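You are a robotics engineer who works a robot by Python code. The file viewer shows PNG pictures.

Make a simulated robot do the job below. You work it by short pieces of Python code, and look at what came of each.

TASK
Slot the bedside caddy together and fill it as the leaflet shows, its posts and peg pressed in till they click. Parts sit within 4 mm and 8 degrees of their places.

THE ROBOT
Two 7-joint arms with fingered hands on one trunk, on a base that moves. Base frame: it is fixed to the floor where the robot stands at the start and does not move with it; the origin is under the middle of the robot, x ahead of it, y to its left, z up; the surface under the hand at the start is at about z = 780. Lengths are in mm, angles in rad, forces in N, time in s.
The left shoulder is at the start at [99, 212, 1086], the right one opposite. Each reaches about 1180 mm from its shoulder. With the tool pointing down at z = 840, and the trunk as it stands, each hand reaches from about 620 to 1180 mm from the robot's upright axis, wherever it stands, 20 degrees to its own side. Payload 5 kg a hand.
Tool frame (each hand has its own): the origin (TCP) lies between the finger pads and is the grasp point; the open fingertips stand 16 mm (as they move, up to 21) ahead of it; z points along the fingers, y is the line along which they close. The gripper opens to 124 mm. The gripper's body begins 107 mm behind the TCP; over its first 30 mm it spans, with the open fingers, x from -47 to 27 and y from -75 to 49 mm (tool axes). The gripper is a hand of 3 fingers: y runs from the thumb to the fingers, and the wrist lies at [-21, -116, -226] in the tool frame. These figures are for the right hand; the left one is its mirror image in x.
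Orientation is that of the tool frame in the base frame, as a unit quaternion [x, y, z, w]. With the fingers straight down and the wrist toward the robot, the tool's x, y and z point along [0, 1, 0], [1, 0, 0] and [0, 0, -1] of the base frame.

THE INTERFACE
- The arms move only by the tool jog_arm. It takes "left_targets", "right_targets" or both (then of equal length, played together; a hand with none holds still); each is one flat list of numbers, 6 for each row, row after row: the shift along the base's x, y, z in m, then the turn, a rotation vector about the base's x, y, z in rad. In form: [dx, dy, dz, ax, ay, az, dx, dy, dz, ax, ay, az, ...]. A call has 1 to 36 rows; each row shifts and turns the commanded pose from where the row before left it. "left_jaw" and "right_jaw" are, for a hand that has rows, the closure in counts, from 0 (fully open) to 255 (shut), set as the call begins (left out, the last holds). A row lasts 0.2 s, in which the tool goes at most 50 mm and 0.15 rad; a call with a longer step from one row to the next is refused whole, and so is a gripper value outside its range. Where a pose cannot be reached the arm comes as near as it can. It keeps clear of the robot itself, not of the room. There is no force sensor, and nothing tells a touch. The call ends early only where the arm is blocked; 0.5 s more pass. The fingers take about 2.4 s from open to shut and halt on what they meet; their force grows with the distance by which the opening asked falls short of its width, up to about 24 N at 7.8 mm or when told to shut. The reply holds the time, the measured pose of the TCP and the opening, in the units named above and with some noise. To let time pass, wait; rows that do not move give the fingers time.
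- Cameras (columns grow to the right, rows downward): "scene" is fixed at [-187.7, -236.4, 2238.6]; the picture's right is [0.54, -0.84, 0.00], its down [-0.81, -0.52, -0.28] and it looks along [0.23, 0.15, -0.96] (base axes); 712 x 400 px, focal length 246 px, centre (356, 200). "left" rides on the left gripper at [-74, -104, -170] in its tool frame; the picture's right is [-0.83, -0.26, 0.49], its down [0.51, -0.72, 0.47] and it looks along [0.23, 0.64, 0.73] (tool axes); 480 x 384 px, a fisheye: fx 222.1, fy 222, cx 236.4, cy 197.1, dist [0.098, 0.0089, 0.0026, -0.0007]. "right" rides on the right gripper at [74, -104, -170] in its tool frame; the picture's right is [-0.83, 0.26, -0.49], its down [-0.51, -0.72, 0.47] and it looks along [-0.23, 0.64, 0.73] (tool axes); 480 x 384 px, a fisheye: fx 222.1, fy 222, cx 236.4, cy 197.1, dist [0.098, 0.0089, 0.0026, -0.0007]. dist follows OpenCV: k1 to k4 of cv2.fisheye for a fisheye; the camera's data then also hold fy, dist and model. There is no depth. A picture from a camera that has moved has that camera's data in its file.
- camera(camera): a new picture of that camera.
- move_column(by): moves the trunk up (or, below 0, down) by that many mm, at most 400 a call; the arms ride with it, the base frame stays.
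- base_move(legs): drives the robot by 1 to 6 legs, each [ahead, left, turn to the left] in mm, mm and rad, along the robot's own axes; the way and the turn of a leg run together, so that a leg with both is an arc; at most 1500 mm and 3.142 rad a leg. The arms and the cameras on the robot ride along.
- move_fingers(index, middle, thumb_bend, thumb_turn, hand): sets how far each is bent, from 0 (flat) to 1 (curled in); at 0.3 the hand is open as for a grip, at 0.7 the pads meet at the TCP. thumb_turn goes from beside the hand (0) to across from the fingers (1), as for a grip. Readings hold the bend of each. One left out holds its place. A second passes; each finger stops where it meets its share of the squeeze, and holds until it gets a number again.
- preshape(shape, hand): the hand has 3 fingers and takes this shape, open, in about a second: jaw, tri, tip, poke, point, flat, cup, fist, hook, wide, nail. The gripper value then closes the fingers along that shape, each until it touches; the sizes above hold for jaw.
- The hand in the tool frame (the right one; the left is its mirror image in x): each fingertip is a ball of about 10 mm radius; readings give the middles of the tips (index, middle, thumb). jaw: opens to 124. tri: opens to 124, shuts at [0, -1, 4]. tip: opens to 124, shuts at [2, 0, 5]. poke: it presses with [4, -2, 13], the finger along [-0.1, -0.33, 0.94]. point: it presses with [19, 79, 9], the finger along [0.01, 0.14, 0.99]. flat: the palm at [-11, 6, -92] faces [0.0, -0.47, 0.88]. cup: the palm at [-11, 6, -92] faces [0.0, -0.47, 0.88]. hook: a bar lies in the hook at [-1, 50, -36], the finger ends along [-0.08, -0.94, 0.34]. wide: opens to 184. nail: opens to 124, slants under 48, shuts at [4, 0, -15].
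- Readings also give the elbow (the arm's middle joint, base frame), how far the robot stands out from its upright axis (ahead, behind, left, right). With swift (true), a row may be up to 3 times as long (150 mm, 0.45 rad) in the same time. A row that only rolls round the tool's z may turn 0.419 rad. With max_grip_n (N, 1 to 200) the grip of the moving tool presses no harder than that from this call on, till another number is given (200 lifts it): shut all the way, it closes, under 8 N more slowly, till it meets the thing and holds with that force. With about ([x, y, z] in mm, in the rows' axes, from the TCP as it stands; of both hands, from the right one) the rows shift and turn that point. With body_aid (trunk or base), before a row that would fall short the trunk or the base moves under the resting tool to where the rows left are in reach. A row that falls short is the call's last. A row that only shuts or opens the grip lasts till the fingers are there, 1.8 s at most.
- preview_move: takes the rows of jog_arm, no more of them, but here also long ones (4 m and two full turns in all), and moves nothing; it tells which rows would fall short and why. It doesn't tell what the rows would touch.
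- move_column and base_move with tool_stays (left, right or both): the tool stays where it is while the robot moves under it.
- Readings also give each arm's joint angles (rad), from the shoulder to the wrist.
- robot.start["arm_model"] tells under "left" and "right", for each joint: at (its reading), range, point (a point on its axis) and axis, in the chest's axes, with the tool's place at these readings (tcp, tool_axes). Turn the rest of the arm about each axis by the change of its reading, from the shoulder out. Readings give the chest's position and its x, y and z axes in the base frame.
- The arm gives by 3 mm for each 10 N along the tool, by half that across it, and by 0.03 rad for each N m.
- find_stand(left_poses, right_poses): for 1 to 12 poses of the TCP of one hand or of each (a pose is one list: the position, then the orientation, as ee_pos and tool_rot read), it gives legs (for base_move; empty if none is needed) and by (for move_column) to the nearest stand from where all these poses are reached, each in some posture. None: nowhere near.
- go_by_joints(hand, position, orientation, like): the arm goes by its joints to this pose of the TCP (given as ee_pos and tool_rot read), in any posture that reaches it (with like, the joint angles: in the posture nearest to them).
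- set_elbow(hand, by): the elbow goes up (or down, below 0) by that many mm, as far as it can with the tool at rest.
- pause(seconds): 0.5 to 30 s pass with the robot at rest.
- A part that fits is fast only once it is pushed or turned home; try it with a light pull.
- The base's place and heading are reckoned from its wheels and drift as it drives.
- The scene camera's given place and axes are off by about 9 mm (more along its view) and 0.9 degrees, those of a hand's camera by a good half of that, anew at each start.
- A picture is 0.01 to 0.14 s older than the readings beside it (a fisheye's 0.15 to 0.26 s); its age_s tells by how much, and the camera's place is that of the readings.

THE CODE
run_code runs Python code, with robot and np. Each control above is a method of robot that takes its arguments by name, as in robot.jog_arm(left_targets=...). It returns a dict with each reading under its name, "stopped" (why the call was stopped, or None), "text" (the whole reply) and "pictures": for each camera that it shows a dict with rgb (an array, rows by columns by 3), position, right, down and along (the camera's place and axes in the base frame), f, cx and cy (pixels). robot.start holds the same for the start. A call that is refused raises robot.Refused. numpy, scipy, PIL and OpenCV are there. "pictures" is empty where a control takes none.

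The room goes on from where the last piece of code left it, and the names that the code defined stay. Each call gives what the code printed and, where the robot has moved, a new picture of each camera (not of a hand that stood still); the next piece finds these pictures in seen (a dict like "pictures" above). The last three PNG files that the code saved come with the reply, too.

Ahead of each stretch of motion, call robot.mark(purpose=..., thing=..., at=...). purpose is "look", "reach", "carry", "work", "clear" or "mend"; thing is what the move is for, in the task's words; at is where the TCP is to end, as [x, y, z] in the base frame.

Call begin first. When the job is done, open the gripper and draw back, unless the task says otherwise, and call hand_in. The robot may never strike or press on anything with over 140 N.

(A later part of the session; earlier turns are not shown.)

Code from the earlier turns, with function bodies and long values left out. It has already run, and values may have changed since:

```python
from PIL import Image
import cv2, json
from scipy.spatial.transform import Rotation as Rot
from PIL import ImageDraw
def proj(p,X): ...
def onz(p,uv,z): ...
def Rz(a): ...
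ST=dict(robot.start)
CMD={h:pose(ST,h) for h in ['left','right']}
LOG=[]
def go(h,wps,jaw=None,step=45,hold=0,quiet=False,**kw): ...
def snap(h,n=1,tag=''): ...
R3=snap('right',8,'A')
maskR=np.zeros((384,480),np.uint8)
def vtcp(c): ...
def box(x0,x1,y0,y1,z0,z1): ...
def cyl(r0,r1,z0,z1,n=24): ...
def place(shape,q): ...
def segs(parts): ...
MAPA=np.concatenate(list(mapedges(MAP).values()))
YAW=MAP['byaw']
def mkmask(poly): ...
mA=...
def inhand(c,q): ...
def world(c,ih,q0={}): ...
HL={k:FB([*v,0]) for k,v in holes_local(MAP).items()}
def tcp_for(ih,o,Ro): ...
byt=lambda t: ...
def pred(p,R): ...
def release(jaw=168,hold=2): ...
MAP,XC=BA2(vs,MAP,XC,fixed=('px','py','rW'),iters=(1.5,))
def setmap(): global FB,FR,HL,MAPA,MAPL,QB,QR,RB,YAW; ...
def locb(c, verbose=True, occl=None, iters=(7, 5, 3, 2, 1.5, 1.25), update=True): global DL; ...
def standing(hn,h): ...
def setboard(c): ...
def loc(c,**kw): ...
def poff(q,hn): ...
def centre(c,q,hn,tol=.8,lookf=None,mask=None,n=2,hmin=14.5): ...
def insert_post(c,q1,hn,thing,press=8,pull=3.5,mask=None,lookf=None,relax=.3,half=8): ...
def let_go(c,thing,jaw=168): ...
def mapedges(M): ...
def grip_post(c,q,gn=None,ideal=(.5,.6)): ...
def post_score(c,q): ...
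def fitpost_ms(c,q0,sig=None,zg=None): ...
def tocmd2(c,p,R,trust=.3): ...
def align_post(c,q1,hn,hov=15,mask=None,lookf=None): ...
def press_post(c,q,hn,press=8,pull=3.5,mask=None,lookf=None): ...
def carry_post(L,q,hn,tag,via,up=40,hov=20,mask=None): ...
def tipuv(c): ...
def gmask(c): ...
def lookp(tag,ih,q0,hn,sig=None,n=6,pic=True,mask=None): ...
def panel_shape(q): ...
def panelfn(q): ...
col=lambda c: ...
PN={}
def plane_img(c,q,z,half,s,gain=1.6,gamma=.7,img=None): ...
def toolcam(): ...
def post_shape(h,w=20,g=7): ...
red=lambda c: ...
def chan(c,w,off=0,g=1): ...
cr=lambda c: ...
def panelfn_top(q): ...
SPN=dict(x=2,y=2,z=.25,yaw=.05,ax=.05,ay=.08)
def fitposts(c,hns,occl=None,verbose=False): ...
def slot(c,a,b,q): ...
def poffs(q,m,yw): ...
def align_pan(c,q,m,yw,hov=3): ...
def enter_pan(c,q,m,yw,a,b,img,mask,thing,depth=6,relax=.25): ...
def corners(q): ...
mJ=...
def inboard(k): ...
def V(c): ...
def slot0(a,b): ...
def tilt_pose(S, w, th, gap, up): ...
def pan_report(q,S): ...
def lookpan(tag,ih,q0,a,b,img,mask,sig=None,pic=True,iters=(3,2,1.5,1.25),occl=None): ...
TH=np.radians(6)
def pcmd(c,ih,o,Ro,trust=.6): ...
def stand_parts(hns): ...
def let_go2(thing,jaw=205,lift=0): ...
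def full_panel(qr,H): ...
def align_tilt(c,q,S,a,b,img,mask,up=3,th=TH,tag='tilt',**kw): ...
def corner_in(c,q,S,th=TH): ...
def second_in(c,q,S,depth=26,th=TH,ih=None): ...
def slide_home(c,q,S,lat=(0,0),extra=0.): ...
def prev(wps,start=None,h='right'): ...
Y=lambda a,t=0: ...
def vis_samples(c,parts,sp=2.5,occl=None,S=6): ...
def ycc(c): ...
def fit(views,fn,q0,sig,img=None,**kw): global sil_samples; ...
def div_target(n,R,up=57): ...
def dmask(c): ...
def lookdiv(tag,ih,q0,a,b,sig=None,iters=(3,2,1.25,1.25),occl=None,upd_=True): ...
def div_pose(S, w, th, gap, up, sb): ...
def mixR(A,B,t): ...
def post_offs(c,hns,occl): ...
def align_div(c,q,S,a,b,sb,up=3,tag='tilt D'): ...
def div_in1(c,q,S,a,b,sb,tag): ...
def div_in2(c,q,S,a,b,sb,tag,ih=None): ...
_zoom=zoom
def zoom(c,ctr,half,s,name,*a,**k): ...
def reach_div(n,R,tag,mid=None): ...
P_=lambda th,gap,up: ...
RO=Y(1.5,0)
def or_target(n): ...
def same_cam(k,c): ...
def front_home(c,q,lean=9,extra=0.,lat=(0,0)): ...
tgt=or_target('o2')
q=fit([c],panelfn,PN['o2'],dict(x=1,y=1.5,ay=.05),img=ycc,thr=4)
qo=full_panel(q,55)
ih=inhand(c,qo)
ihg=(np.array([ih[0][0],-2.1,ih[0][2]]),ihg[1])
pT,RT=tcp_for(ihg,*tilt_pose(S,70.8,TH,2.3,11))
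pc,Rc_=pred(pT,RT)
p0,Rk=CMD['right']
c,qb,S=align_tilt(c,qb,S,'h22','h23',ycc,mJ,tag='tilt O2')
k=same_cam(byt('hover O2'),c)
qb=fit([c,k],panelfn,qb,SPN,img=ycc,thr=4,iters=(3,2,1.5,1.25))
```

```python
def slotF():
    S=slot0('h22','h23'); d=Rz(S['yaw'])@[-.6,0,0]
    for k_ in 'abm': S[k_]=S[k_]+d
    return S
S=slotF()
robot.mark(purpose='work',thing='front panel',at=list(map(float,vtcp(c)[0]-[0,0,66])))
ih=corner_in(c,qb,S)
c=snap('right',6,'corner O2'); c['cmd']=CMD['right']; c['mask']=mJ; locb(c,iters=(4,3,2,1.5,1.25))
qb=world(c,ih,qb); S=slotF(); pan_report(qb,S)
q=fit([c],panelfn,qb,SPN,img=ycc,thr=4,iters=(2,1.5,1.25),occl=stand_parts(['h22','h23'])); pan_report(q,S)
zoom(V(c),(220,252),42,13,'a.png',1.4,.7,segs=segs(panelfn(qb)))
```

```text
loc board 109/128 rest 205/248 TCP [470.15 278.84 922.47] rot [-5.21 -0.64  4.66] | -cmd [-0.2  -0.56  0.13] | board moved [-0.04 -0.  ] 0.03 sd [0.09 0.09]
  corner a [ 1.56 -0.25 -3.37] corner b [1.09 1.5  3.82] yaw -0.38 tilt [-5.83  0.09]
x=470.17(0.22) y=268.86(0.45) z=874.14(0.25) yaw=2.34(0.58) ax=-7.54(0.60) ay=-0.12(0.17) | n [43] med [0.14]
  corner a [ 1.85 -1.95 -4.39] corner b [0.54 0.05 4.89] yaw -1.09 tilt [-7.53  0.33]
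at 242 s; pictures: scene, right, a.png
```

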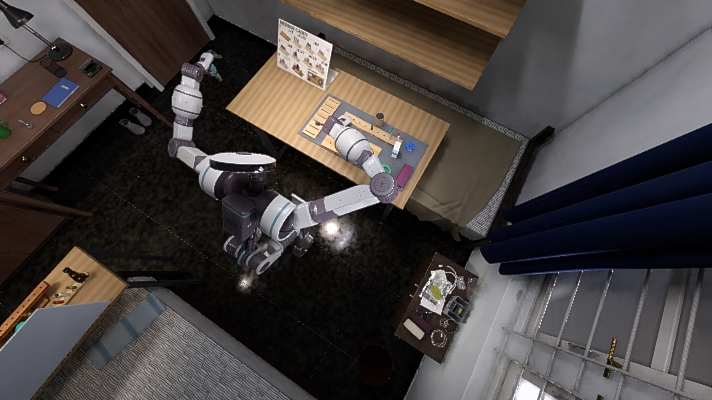

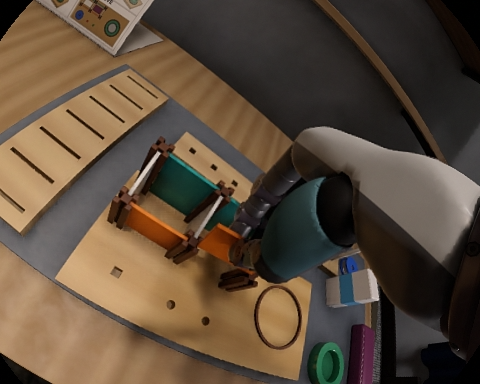

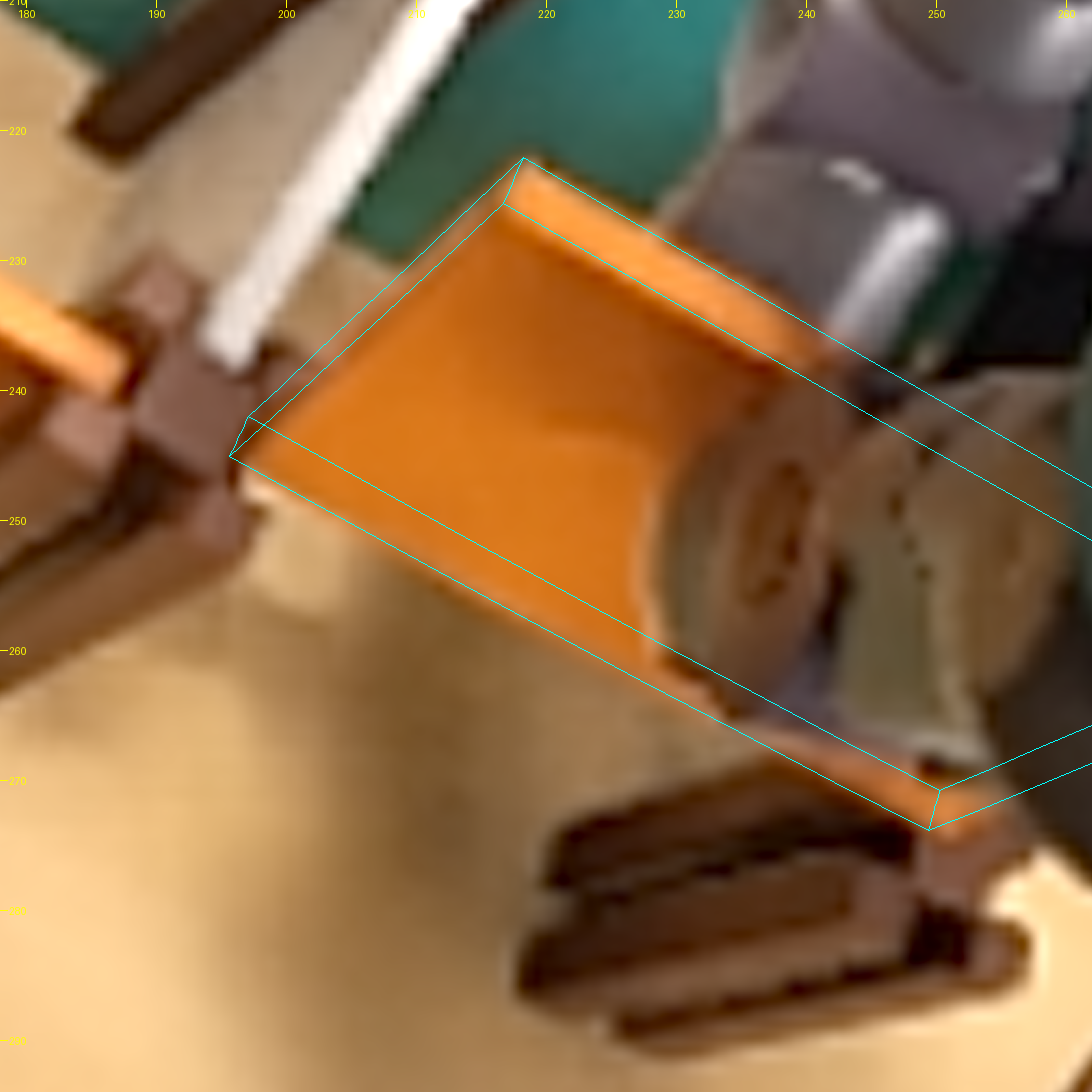

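```python
S2=dict(S); S2['a']=S['a']+.7*S['u']+Rz(S['yaw'])@[.3,0,0]; S2['m']=S['m']+.3*S['u']+Rz(S['yaw'])@[.3,0,0]
second_in(c,qb,S2,depth=24,ih=ih)
c=snap('right',6,'in O2'); c['cmd']=CMD['right']; c['mask']=mJ; locb(c,iters=(4,3,2,1.5,1.25))
qb=world(c,ih,qb); S=slotF(); pan_report(qb,S); print(ST['right_fingertips'])
zoom(V(c),(230,245),50,11,'a.png',1.4,.7,segs=segs(panelfn(qb)))
```

```text
loc board 103/116 rest 191/248 TCP [469.76 273.24 898.57] rot [ 0.69 -0.72  5.05] | -cmd [ 0.15 -0.62 -0.27] | board moved [-0.27  0.03] -0.09 sd [0.1  0.09]
  corner a [  0.92  -0.66 -24.24] corner b [  1.07   0.72 -24.31] yaw 0.12 tilt [ 0.05 -0.1 ]
[[7.8, 8.6, 3.9], [-14.7, 9.2, 5.1], [1.0, -11.0, 3.2]]
at 245 s; pictures: scene, right, a.png
```

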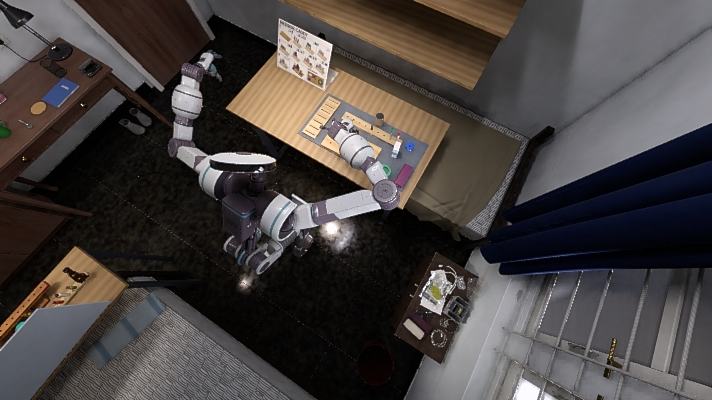

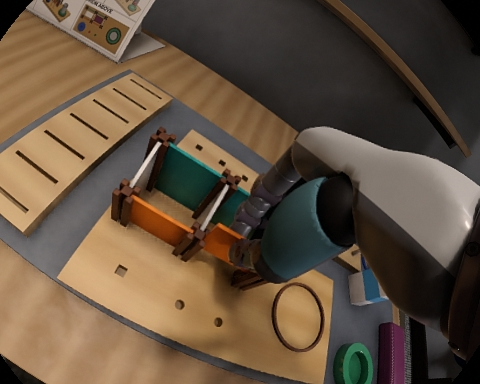

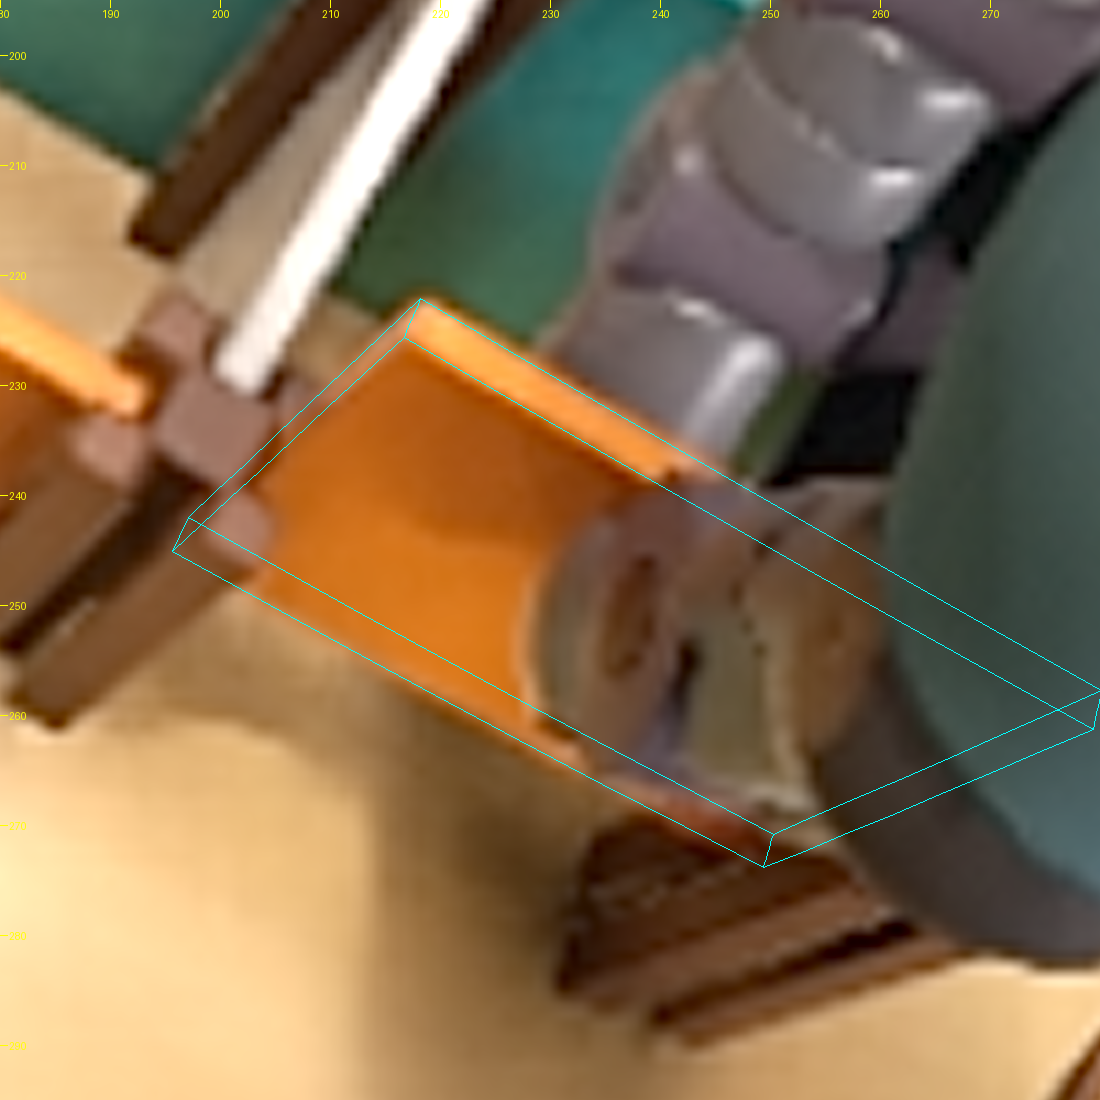

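```python
front_home(c,qb,extra=.3,lat=(-.8,0))
c=snap('right',6,'home O2'); c['cmd']=CMD['right']; c['mask']=mJ; locb(c,iters=(4,3,2,1.5,1.25))
S=slotF(); qh=dict(qb,x=S['m'][0],y=S['m'][1],z=MAP['bz'],yaw=S['yaw'],ax=0,ay=0); print(ST['right_fingertips'])
zoom(V(c),(235,235),60,9,'a.png',1.4,.7,segs=segs(panelfn(qh)))
```

```text
loc board 99/107 rest 138/144 TCP [468.52 273.7  864.57] rot [ 0.76 -9.95  5.21] | -cmd [ 0.37 -0.12  1.91] | board moved [0.73 0.06] 0.14 sd [0.09 0.1 ]
[[7.9, 10.2, 5.4], [-15.8, 9.8, 4.6], [-0.8, -9.7, 3.4]]
at 246 s; pictures: scene, right, a.png
```

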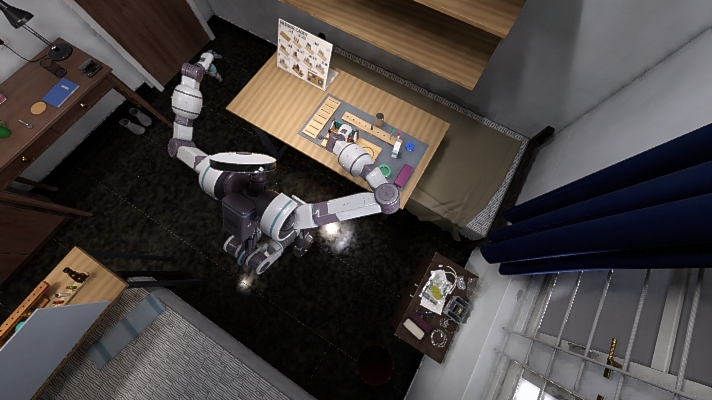

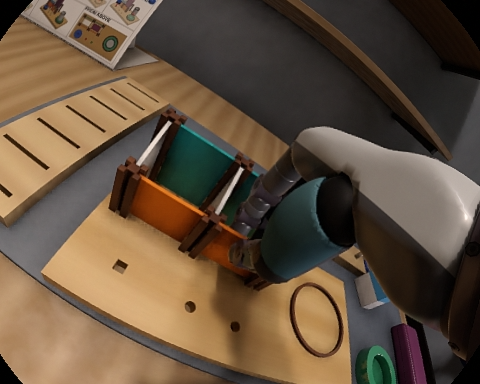

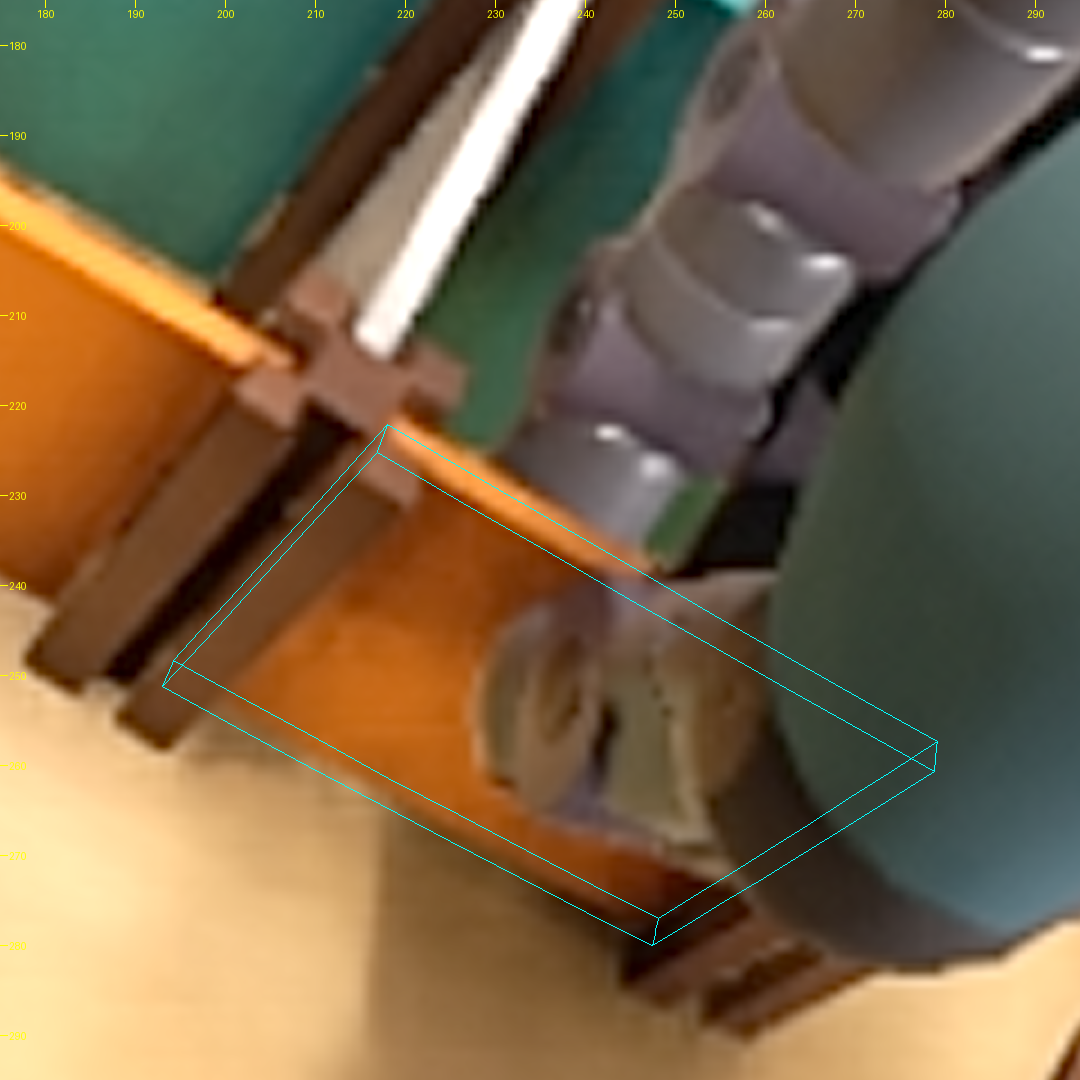

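```python
def sheet(tags,X,half,s,name,parts=None,gain=1.2,gamma=.8,cols=3):
    ims=[]
    for t in tags:
        k=byt(t) if isinstance(t,str) else t; v=V(k); u=proj(v,np.array(X,float))
        I=_zoom(v,(int(u[0]),int(u[1])),half,s,None,gain,gamma,segs=segs(parts) if parts else None); ImageDraw.Draw(I).text((30,25),str(k.get('tag')),fill=(255,0,0)); ims.append(np.array(I))
    while len(ims)%cols: ims.append(ims[0]*0)
    Image.fromarray(np.vstack([np.hstack(ims[i:i+cols]) for i in range(0,len(ims),cols)])).save(name)
sheet(['at s3','at t1','hover h23','hover h13','hover T1','hover O2','at s2','low2 h23',R3],[530,-90,820],70,3.6,'a.png')
```

```text
at 246 s; pictures: a.png
```

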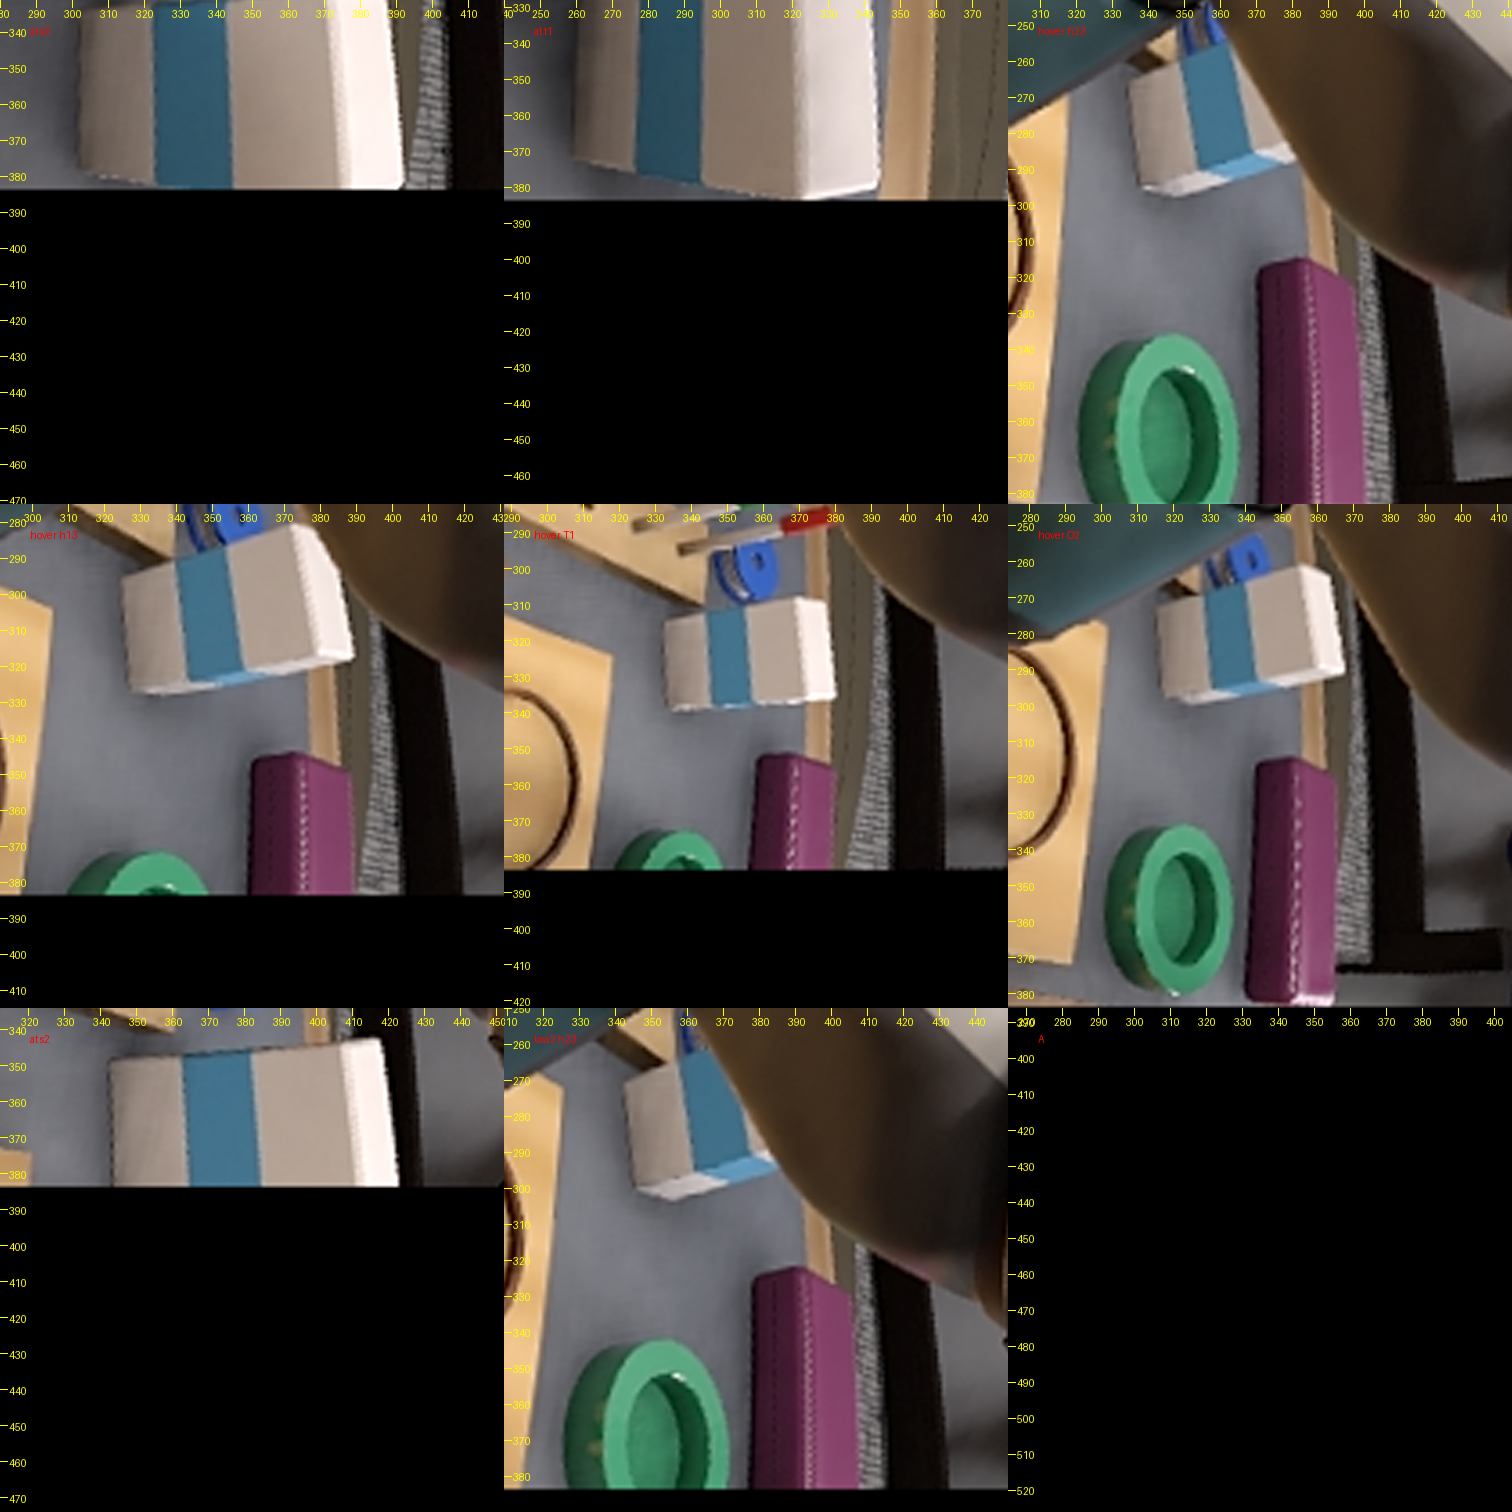

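```python
v=V(byt('hover O2')); ZM=789.7
print(onz(v,np.array([[343,317],[341,381],[316,272],[318,297],[324,299.5]],float),ZM))
for z in (820,825,830): print(z,onz(v,np.array([[355,316],[354,381],[365,319],[365,381]],float),z))
for z in (895,905,915): print(z,onz(v,np.array([[355,262],[360,288],[368,291],[363,265]],float),z))
for z in (810,815,820): print(z,onz(v,np.array([[322,334],[321,380],[336,357],[308,357]],float),z))
sc=snap('scene',8,'sc O2'); print(sc.keys(), 'SC' in globals())
v=sc; _zoom(v,(395,155),45,11,'a.png',1.2,.8)
```

```text
[[ 539.8  -134.91  789.7 ]
 [ 394.25 -145.19  789.7 ]
 [ 609.73  -14.5   789.7 ]
 [ 554.02  -29.07  789.7 ]
 [ 556.24  -51.78  789.7 ]]
820 [[ 539.91 -139.14  820.  ]
 [ 396.37 -147.26  820.  ]
 [ 546.72 -191.02  820.  ]
 [ 401.06 -198.66  820.  ]]
825 [[ 536.7  -130.02  825.  ]
 [ 395.77 -138.    825.  ]
 [ 543.39 -180.97  825.  ]
 [ 400.37 -188.46  825.  ]]
830 [[ 533.49 -120.91  830.  ]
 [ 395.16 -128.74  830.  ]
 [ 540.05 -170.91  830.  ]
 [ 399.68 -178.27  830.  ]]
895 [[600.85  -5.76 895.  ]
 [551.74 -22.25 895.  ]
 [558.01 -56.29 895.  ]
 [609.97 -39.94 895.  ]]
905 [[588.98  12.63 905.  ]
 [542.33  -3.03 905.  ]
 [548.28 -35.37 905.  ]
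 [597.64 -19.84 905.  ]]
915 [[577.11  31.03 915.  ]
 [532.91  16.19 915.  ]
 [538.55 -14.45 915.  ]
 [585.32   0.27 915.  ]]
810 [[471.37 -27.58 810.  ]
 [386.17 -41.34 810.  ]
 [436.84 -84.09 810.  ]
 [420.25   6.52 810.  ]]
815 [[469.47 -20.74 815.  ]
 [385.77 -34.26 815.  ]
 [435.55 -76.26 815.  ]
 [419.25  12.76 815.  ]]
820 [[467.57 -13.89 820.  ]
 [385.36 -27.18 820.  ]
 [434.26 -68.43 820.  ]
 [418.25  19.   820.  ]]
dict_keys(['position', 'right', 'down', 'along', 'f', 'cx', 'cy', 'age_s', 'rgb', 'f32', 'h', 'tag', 'st']) False
at 246 s; pictures: a.png
```

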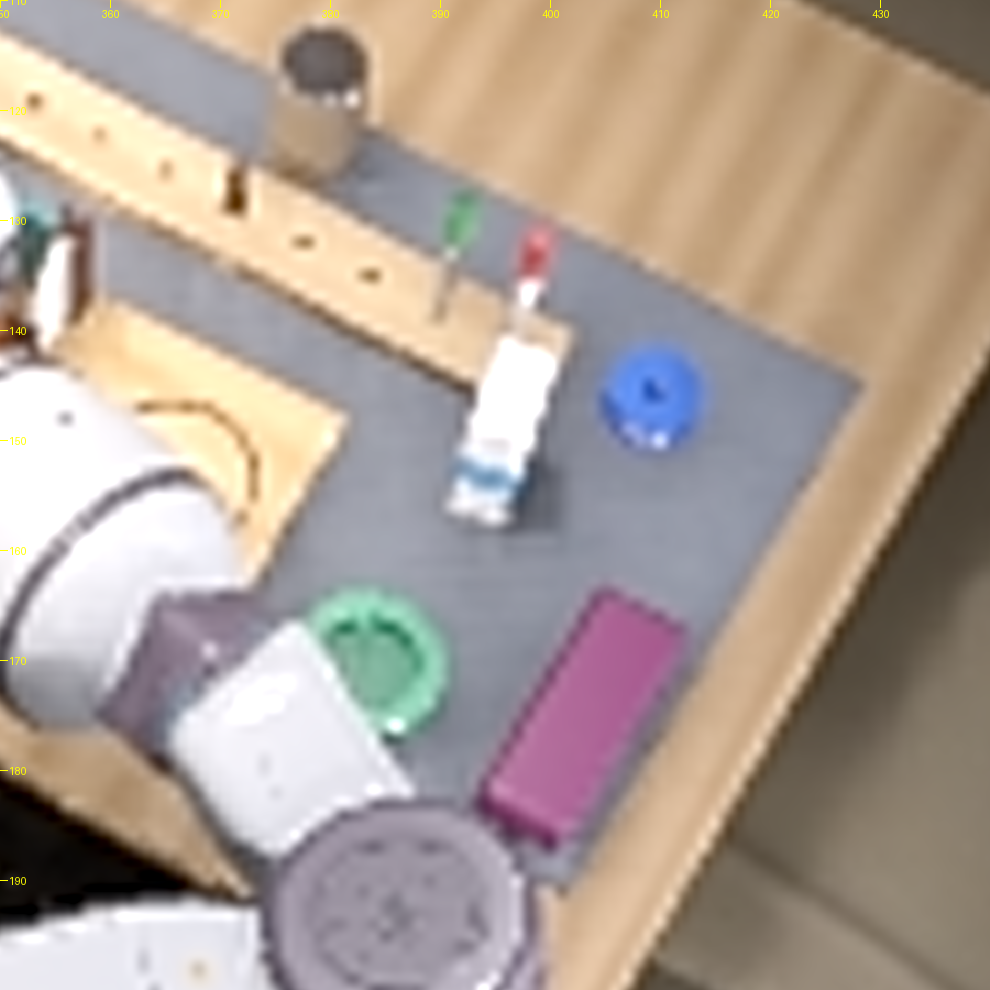

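```python
boxfn=lambda q:place([box(-q['l']/2,q['l']/2,-q['w']/2,q['w']/2,0,q['h'])],q)
cylfn=lambda q:place([cyl(q['r'],q.get('r1',q['r']),0,q['h'],36)],q)
vs=[byt(t) for t in ['hover O2','tilt O2','corner O2','in O2','home O2','hover O1','tilt O1','in O1','hover T1','hover h13','hover h23','low2 h23']]
QC=dict(x=469,y=-165,z=ZM,yaw=np.radians(3.5),l=146,w=52,h=33)
pur=lambda c:(c['f32'][...,1]-(c['f32'][...,0]+c['f32'][...,2])/2)
QC=fit(vs,boxfn,QC,dict(x=5,y=5,yaw=.05,l=6,w=5,h=5),img=pur,thr=3,iters=(4,3,2,1.5))
QX=dict(x=586,y=-38,z=ZM,yaw=np.radians(16),l=55,w=33,h=100)
vb=vs+[byt(t) for t in ['at s3','at t1','at s2']]
QX=fit(vb,boxfn,QX,dict(x=5,y=5,yaw=.05,l=6,w=5,h=8),img=ycc,thr=4,iters=(4,3,2,1.5))
grn=lambda c:-(c['f32'][...,1]-(c['f32'][...,0]+c['f32'][...,2])/2)
QG=fit(vs,cylfn,dict(x=428,y=-37,z=ZM,r=44,h=22),dict(x=5,y=5,r=4,h=6),img=grn,thr=3,iters=(4,3,2,1.5))
sheet(['hover O2','home O2','hover h13','hover T1','at t1','tilt O1'],[500,-70,820],70,3.6,'a.png',boxfn(QC)+boxfn(QX)+cylfn(QG))
```

```text
x=470.56(2.57) y=-167.51(0.26) yaw=1.93(0.11) l=147.32(5.14) w=54.47(0.40) h=29.97(0.19) | n [119, 98, 93, 85, 83, 89, 112, 81, 76, 67, 87, 79] med [0.12, 0.16, 0.11, 0.18, 0.85, 0.22, 0.35, 0.53, 0.41, 0.49, 0.13, 0.16]
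x=582.46(0.06) y=-34.69(0.13) yaw=12.94(0.17) l=57.72(0.08) w=32.70(0.23) h=103.25(0.12) | n [72, 95, 105, 66, 53, 117, 88, 40, 174, 115, 50, 52, 101, 107, 87] med [0.15, 0.17, 0.23, 0.24, 0.52, 0.3, 0.32, 0.44, 0.33, 0.48, 0.21, 0.23, 0.46, 0.7, 0.65]
x=430.44(0.05) y=-39.51(0.11) r=43.63(0.07) h=21.59(0.11) | n [144, 98, 95, 89, 78, 82, 108, 112, 47, 38, 91, 77] med [0.12, 0.12, 0.1, 0.13, 0.24, 0.16, 0.15, 0.16, 0.2, 0.57, 0.24, 0.2]
at 246 s; pictures: a.png
```

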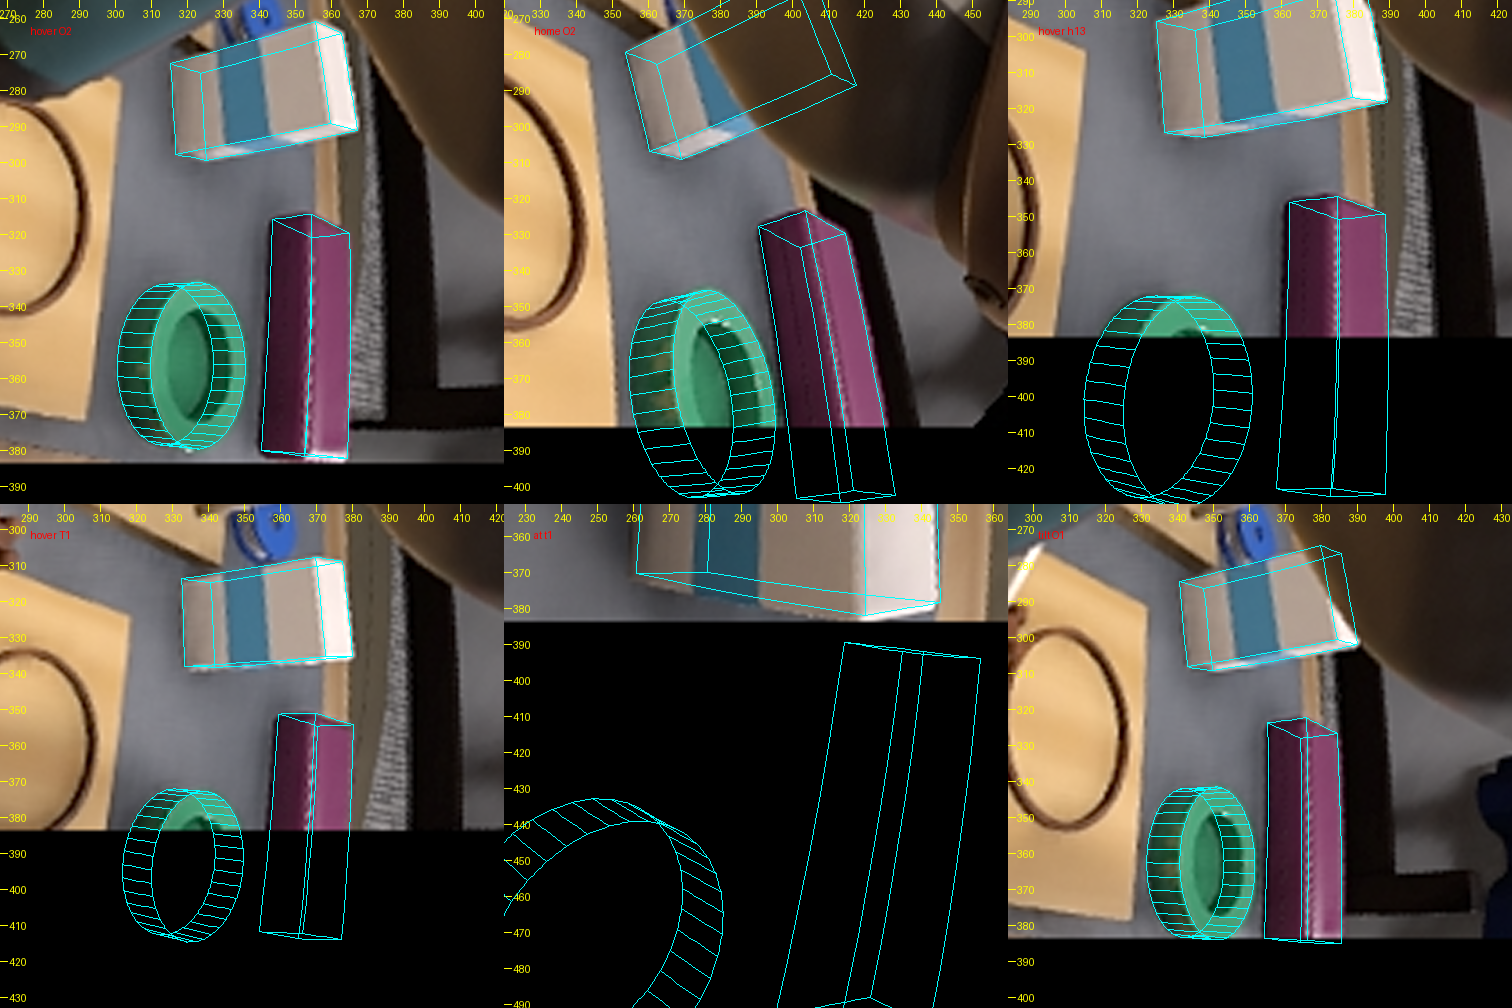

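```python
seen_=set()
for l in LOG:
    s=l.get('st',{})
    if 'right_opening' in s and (s['right_shape'],round(s['right_opening']/8)) not in seen_: seen_.add((s['right_shape'],round(s['right_opening']/8))); print(l['tag'],s['right_shape'],s['right_opening'],s['right_fingertips'])
def pocket(k): 
    hs=['h12','h13','h22','h23'] if k=='R' else ['h11','h12','h21','h22']; return np.mean([HL[h] for h in hs],0)+[.4,-.2,0]
print(pocket('R'),pocket('L'),np.degrees(YAW))
RC0=Y(np.degrees(QC['yaw'])-90,0); tc=np.array([QC['x'],QC['y'],0])+Rz(QC['yaw'])@[52,0,0]+[0,0,813]
RC1=Rz(YAW-QC['yaw'])@Rot.from_rotvec(Rz(QC['yaw'])@[0,-np.pi/2,0]).as_matrix()@RC0; print(tc,RC1)
p0,Rk=CMD['right']; pk=pocket('R')
print(prev([(p0+[0,0,70],Rk),(tc+[0,0,110],RC0),(tc,RC0),(tc+[0,0,50],RC0),([505,0,1040],mixR(RC0,RC1,.7)),(pk+[0,0,235],RC1),(pk+[0,0,126],RC1),(pk+[-60,0,170],RC1)]))
print(robot.find_stand(right_poses=[list(map(float,np.r_[p_,Rot.from_matrix(R_).as_quat()])) for p_,R_ in ((tc,RC0),(pk+[0,0,235],RC1),(pk+[0,0,126],RC1))])['text'][:300])
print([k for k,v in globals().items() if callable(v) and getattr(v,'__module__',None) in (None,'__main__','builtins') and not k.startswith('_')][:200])
```

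```text
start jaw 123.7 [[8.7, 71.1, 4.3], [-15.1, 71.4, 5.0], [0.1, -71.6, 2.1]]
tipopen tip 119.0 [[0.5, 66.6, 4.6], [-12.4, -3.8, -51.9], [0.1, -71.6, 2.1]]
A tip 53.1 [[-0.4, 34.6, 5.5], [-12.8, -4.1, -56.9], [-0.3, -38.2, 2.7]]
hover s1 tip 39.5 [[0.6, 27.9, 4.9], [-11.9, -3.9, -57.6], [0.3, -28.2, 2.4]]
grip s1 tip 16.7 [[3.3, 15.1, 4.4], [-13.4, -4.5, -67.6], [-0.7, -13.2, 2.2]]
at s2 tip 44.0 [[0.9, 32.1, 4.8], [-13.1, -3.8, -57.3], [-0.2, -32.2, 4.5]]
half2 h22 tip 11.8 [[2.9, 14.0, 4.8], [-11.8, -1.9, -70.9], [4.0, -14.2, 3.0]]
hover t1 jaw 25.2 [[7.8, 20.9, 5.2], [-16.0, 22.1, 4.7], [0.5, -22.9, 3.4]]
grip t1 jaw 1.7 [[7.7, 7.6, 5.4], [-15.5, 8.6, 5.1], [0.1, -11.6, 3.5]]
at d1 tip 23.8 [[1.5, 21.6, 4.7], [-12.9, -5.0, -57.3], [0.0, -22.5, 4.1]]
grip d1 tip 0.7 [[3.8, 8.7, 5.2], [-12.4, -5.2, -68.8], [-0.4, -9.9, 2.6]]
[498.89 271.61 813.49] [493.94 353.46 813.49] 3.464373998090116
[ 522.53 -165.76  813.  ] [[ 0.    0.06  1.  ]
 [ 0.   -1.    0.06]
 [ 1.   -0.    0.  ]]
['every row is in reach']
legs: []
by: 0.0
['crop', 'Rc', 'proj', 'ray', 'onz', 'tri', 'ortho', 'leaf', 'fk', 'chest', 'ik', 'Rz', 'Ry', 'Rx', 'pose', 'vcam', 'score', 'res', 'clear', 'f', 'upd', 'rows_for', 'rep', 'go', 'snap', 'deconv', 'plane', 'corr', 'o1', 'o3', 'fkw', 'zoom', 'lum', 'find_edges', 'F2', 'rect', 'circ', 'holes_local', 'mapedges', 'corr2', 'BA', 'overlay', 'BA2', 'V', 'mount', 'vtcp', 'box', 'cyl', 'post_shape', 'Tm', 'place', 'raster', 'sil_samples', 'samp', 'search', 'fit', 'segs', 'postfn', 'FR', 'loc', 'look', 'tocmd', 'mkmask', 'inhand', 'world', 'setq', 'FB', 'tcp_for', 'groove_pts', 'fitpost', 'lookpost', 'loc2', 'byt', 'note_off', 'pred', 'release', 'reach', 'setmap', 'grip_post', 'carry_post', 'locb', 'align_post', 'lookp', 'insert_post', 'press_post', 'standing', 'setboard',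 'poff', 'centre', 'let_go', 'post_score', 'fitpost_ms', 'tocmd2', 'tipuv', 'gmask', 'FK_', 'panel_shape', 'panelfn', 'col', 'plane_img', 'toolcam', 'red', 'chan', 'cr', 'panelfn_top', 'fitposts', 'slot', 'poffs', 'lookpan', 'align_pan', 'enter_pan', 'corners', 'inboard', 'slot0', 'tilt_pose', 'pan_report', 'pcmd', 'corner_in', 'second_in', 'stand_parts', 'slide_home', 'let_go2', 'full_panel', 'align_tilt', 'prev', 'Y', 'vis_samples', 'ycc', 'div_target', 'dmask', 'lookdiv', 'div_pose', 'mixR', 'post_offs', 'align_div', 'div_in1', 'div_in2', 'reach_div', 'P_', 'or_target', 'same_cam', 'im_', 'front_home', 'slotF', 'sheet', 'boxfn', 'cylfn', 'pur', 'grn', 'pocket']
at 246 s; pictures: scene
```

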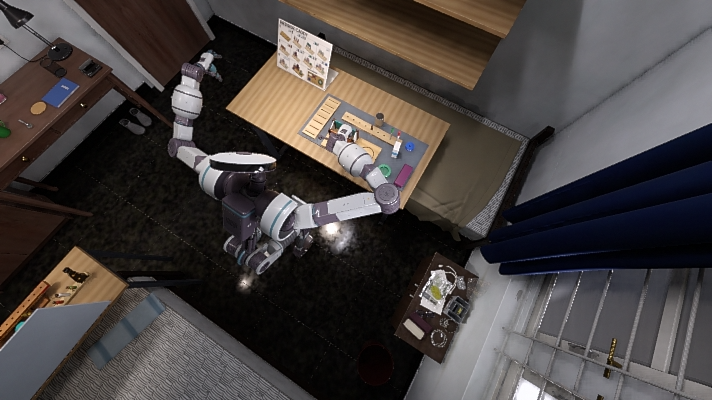

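```python
let_go2('front panel',228); print(ST['right_opening'])
p0,Rk=CMD['right']
go('right',[(p0+[0,0,10],None,5),(p0+[-2,0,30],None,12),(p0+[-4,-2,62],None,32)],quiet=True)
robot.mark(purpose='reach',thing='purple case',at=list(map(float,tc)))
go('right',[(p0+[-2,-50,85],mixR(Rk,RC0,.12)),(tc+[-4,25,125],RC0),(tc+[0,0,85],RC0,30),(tc+[0,0,50],RC0,20)],jaw=85,hold=2)
c=snap('right',6,'over case'); c['cmd']=CMD['right']; c['mask']=maskR; loc(c)
zoom(V(c),(240,192),190,2.8,'a.png',1.2,.8,segs=segs(boxfn(QC)+boxfn(QX)))
```

```text
11.7
right t 253.8 pos [ 520.9 -165.6  863.4] err [-1.63  0.16  0.4 ] rot err(deg) [ 0.   -0.11 -0.1 ] open 83.8 q [ 2.52  1.09 -2.    1.62  1.13 -1.71  2.03]
loc board 0/0 rest 31/35 TCP [ 520.62 -167.12  861.7 ] rot [ -0.19   0.04 -87.94] | -cmd [-1.91 -1.36 -1.3 ] | board moved [0. 0.] 0.0 sd [5. 5.]
at 254 s; pictures: scene, right, a.png
```

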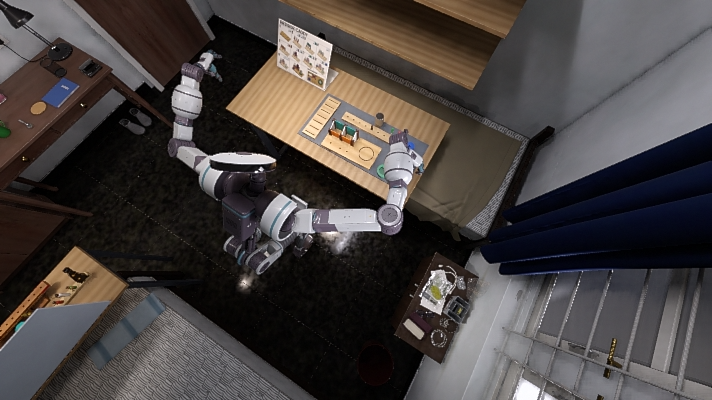

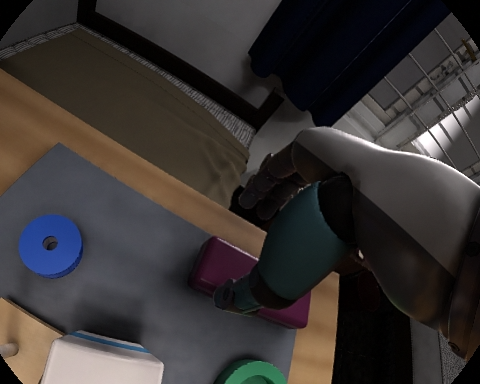

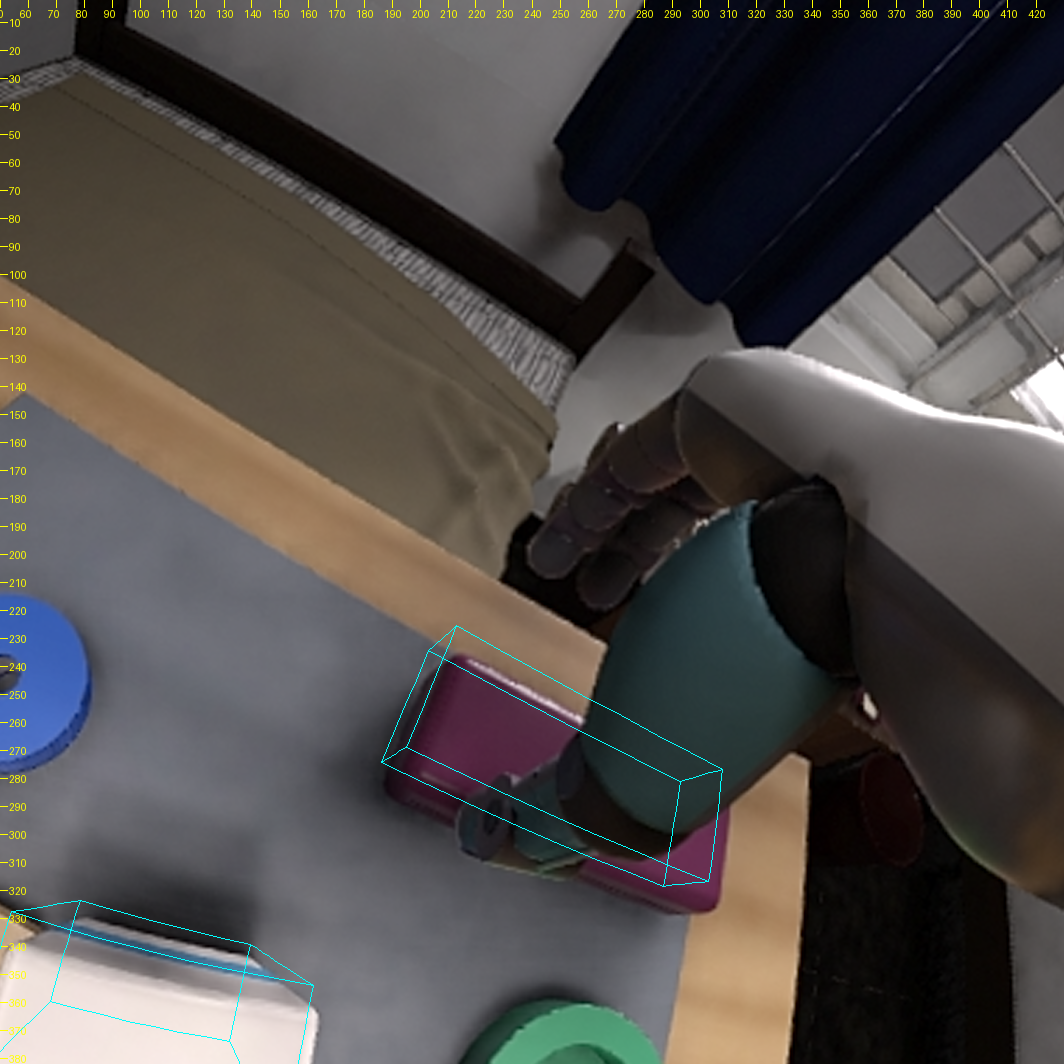

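```python
cC=c
cC['mask']=mkmask if False else None
hm=np.zeros((384,480),np.uint8); cv2.fillPoly(hm,[np.array([(236,198),(268,152),(298,135),(320,122),(480,150),(480,370),(420,335),(355,255),(335,270),(302,305),(262,318),(225,316),(210,305),(212,286),(250,272),(260,240),(268,222),(255,218)],np.int32)],1); cC['mask']=hm
v=V(cC); print(onz(v,np.array([[188,287],[214,236],[299,328],[310,296],[60,143]],float),ZM)); print(onz(v,np.array([[214,236],[305,326],[310,296]],float),ZM+30))
print({k:round(float(x),2) for k,x in MAP.items()})
q0=dict(QC,y=-156,l=150,w=56,h=31)
qa=fit([cC],boxfn,q0,dict(x=5,y=5,yaw=.05,l=6,w=5),img=pur,thr=3,iters=(5,4,3,2,1.5))
qa2=fit([cC]*3+vs[:4],boxfn,dict(qa,z=794),dict(x=5,y=5,z=6,yaw=.05,l=6,w=5,h=5),img=pur,thr=3,iters=(5,4,3,2,1.5))
qx2=fit([cC]*3+vb,boxfn,dict(QX,y=-28,z=794),dict(x=5,y=5,z=6,yaw=.05,l=6,w=5,h=8),img=ycc,thr=4,iters=(5,4,3,2,1.5))
qg2=fit([cC]*3+vs,cylfn,dict(QG,y=-32,z=794),dict(x=5,y=5,z=6,r=4,h=6),img=grn,thr=3,iters=(5,4,3,2,1.5))
zoom(V(c),(170,270),150,3.6,'a.png',1.5,.7,segs=segs(boxfn(qa2)+boxfn(qx2)+cylfn(qg2)),pts=MAPA[:,:3])
sheet(['hover O2','home O2','hover h13','hover T1','at t1','tilt O1'],[500,-70,820],70,3.6,'b.png',boxfn(qa2)+boxfn(qx2)+cylfn(qg2))
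```

```text
[[ 535.5  -125.97  789.7 ]
 [ 531.69 -198.07  789.7 ]
 [ 372.24 -136.9   789.7 ]
 [ 360.81 -188.4   789.7 ]
 [ 755.82 -191.25  789.7 ]]
[[ 539.19 -181.13  819.7 ]
 [ 390.55 -132.76  819.7 ]
 [ 389.66 -172.67  819.7 ]]
{'bx': 535.9, 'by': 417.33, 'byaw': 0.06, 'bz': 813.49, 'bH': 170.22, 'bW': 360.07, 'hx': -17.13, 'hy': -19.99, 'px': 58.0, 'py': 82.0, 'hs': 10.62, 'gx': -130.11, 'gy': -52.29, 'p1x': -133.08, 'p1y': -125.12, 'p2x': -133.15, 'p2y': -175.26, 'pr': 5.37, 'rx': 667.71, 'ry': 406.91, 'ryaw': 0.03, 'rz': 809.16, 'rH': 60.29, 'rW': 450.0, 'kx': 710.4, 'ky': 477.79, 'kyaw': 0.03, 'kH': 329.72, 'kW': 100.04, 'mx': 737.77, 'my': 609.03, 'myaw': 0.03, 'mz': 789.66, 'mH': 381.21, 'mW': 801.1}
x=464.00(0.14) y=-160.52(0.11) yaw=2.25(0.50) l=148.24(0.37) w=51.47(1.04) | n [44] med [0.13]
x=466.99(0.07) y=-158.46(0.08) z=793.90(0.17) yaw=2.00(0.11) l=145.89(0.17) w=49.58(0.30) h=31.16(0.22) | n [44, 44, 44, 116, 94, 91, 81] med [0.14, 0.14, 0.14, 0.08, 0.08, 0.06, 0.11]
x=579.50(0.03) y=-29.03(0.05) z=795.37(0.09) yaw=13.44(0.06) l=57.20(0.05) w=35.34(0.11) h=99.97(0.09) | n [102, 102, 102, 72, 87, 102, 64, 52, 118, 90, 38, 172, 114, 50, 51, 107, 131, 90] med [0.23, 0.23, 0.23, 0.18, 0.14, 0.15, 0.24, 0.19, 0.15, 0.15, 0.21, 0.26, 0.6, 0.15, 0.21, 0.47, 0.35, 0.26]
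x=429.67(0.04) y=-36.51(0.05) z=792.26(0.08) r=43.70(0.05) h=20.76(0.10) | n [55, 55, 55, 143, 99, 97, 88, 80, 83, 107, 110, 48, 40, 93, 82] med [0.15, 0.15, 0.15, 0.16, 0.11, 0.09, 0.12, 0.17, 0.09, 0.08, 0.09, 0.16, 0.68, 0.18, 0.17]
at 254 s; pictures: a.png, b.png
```

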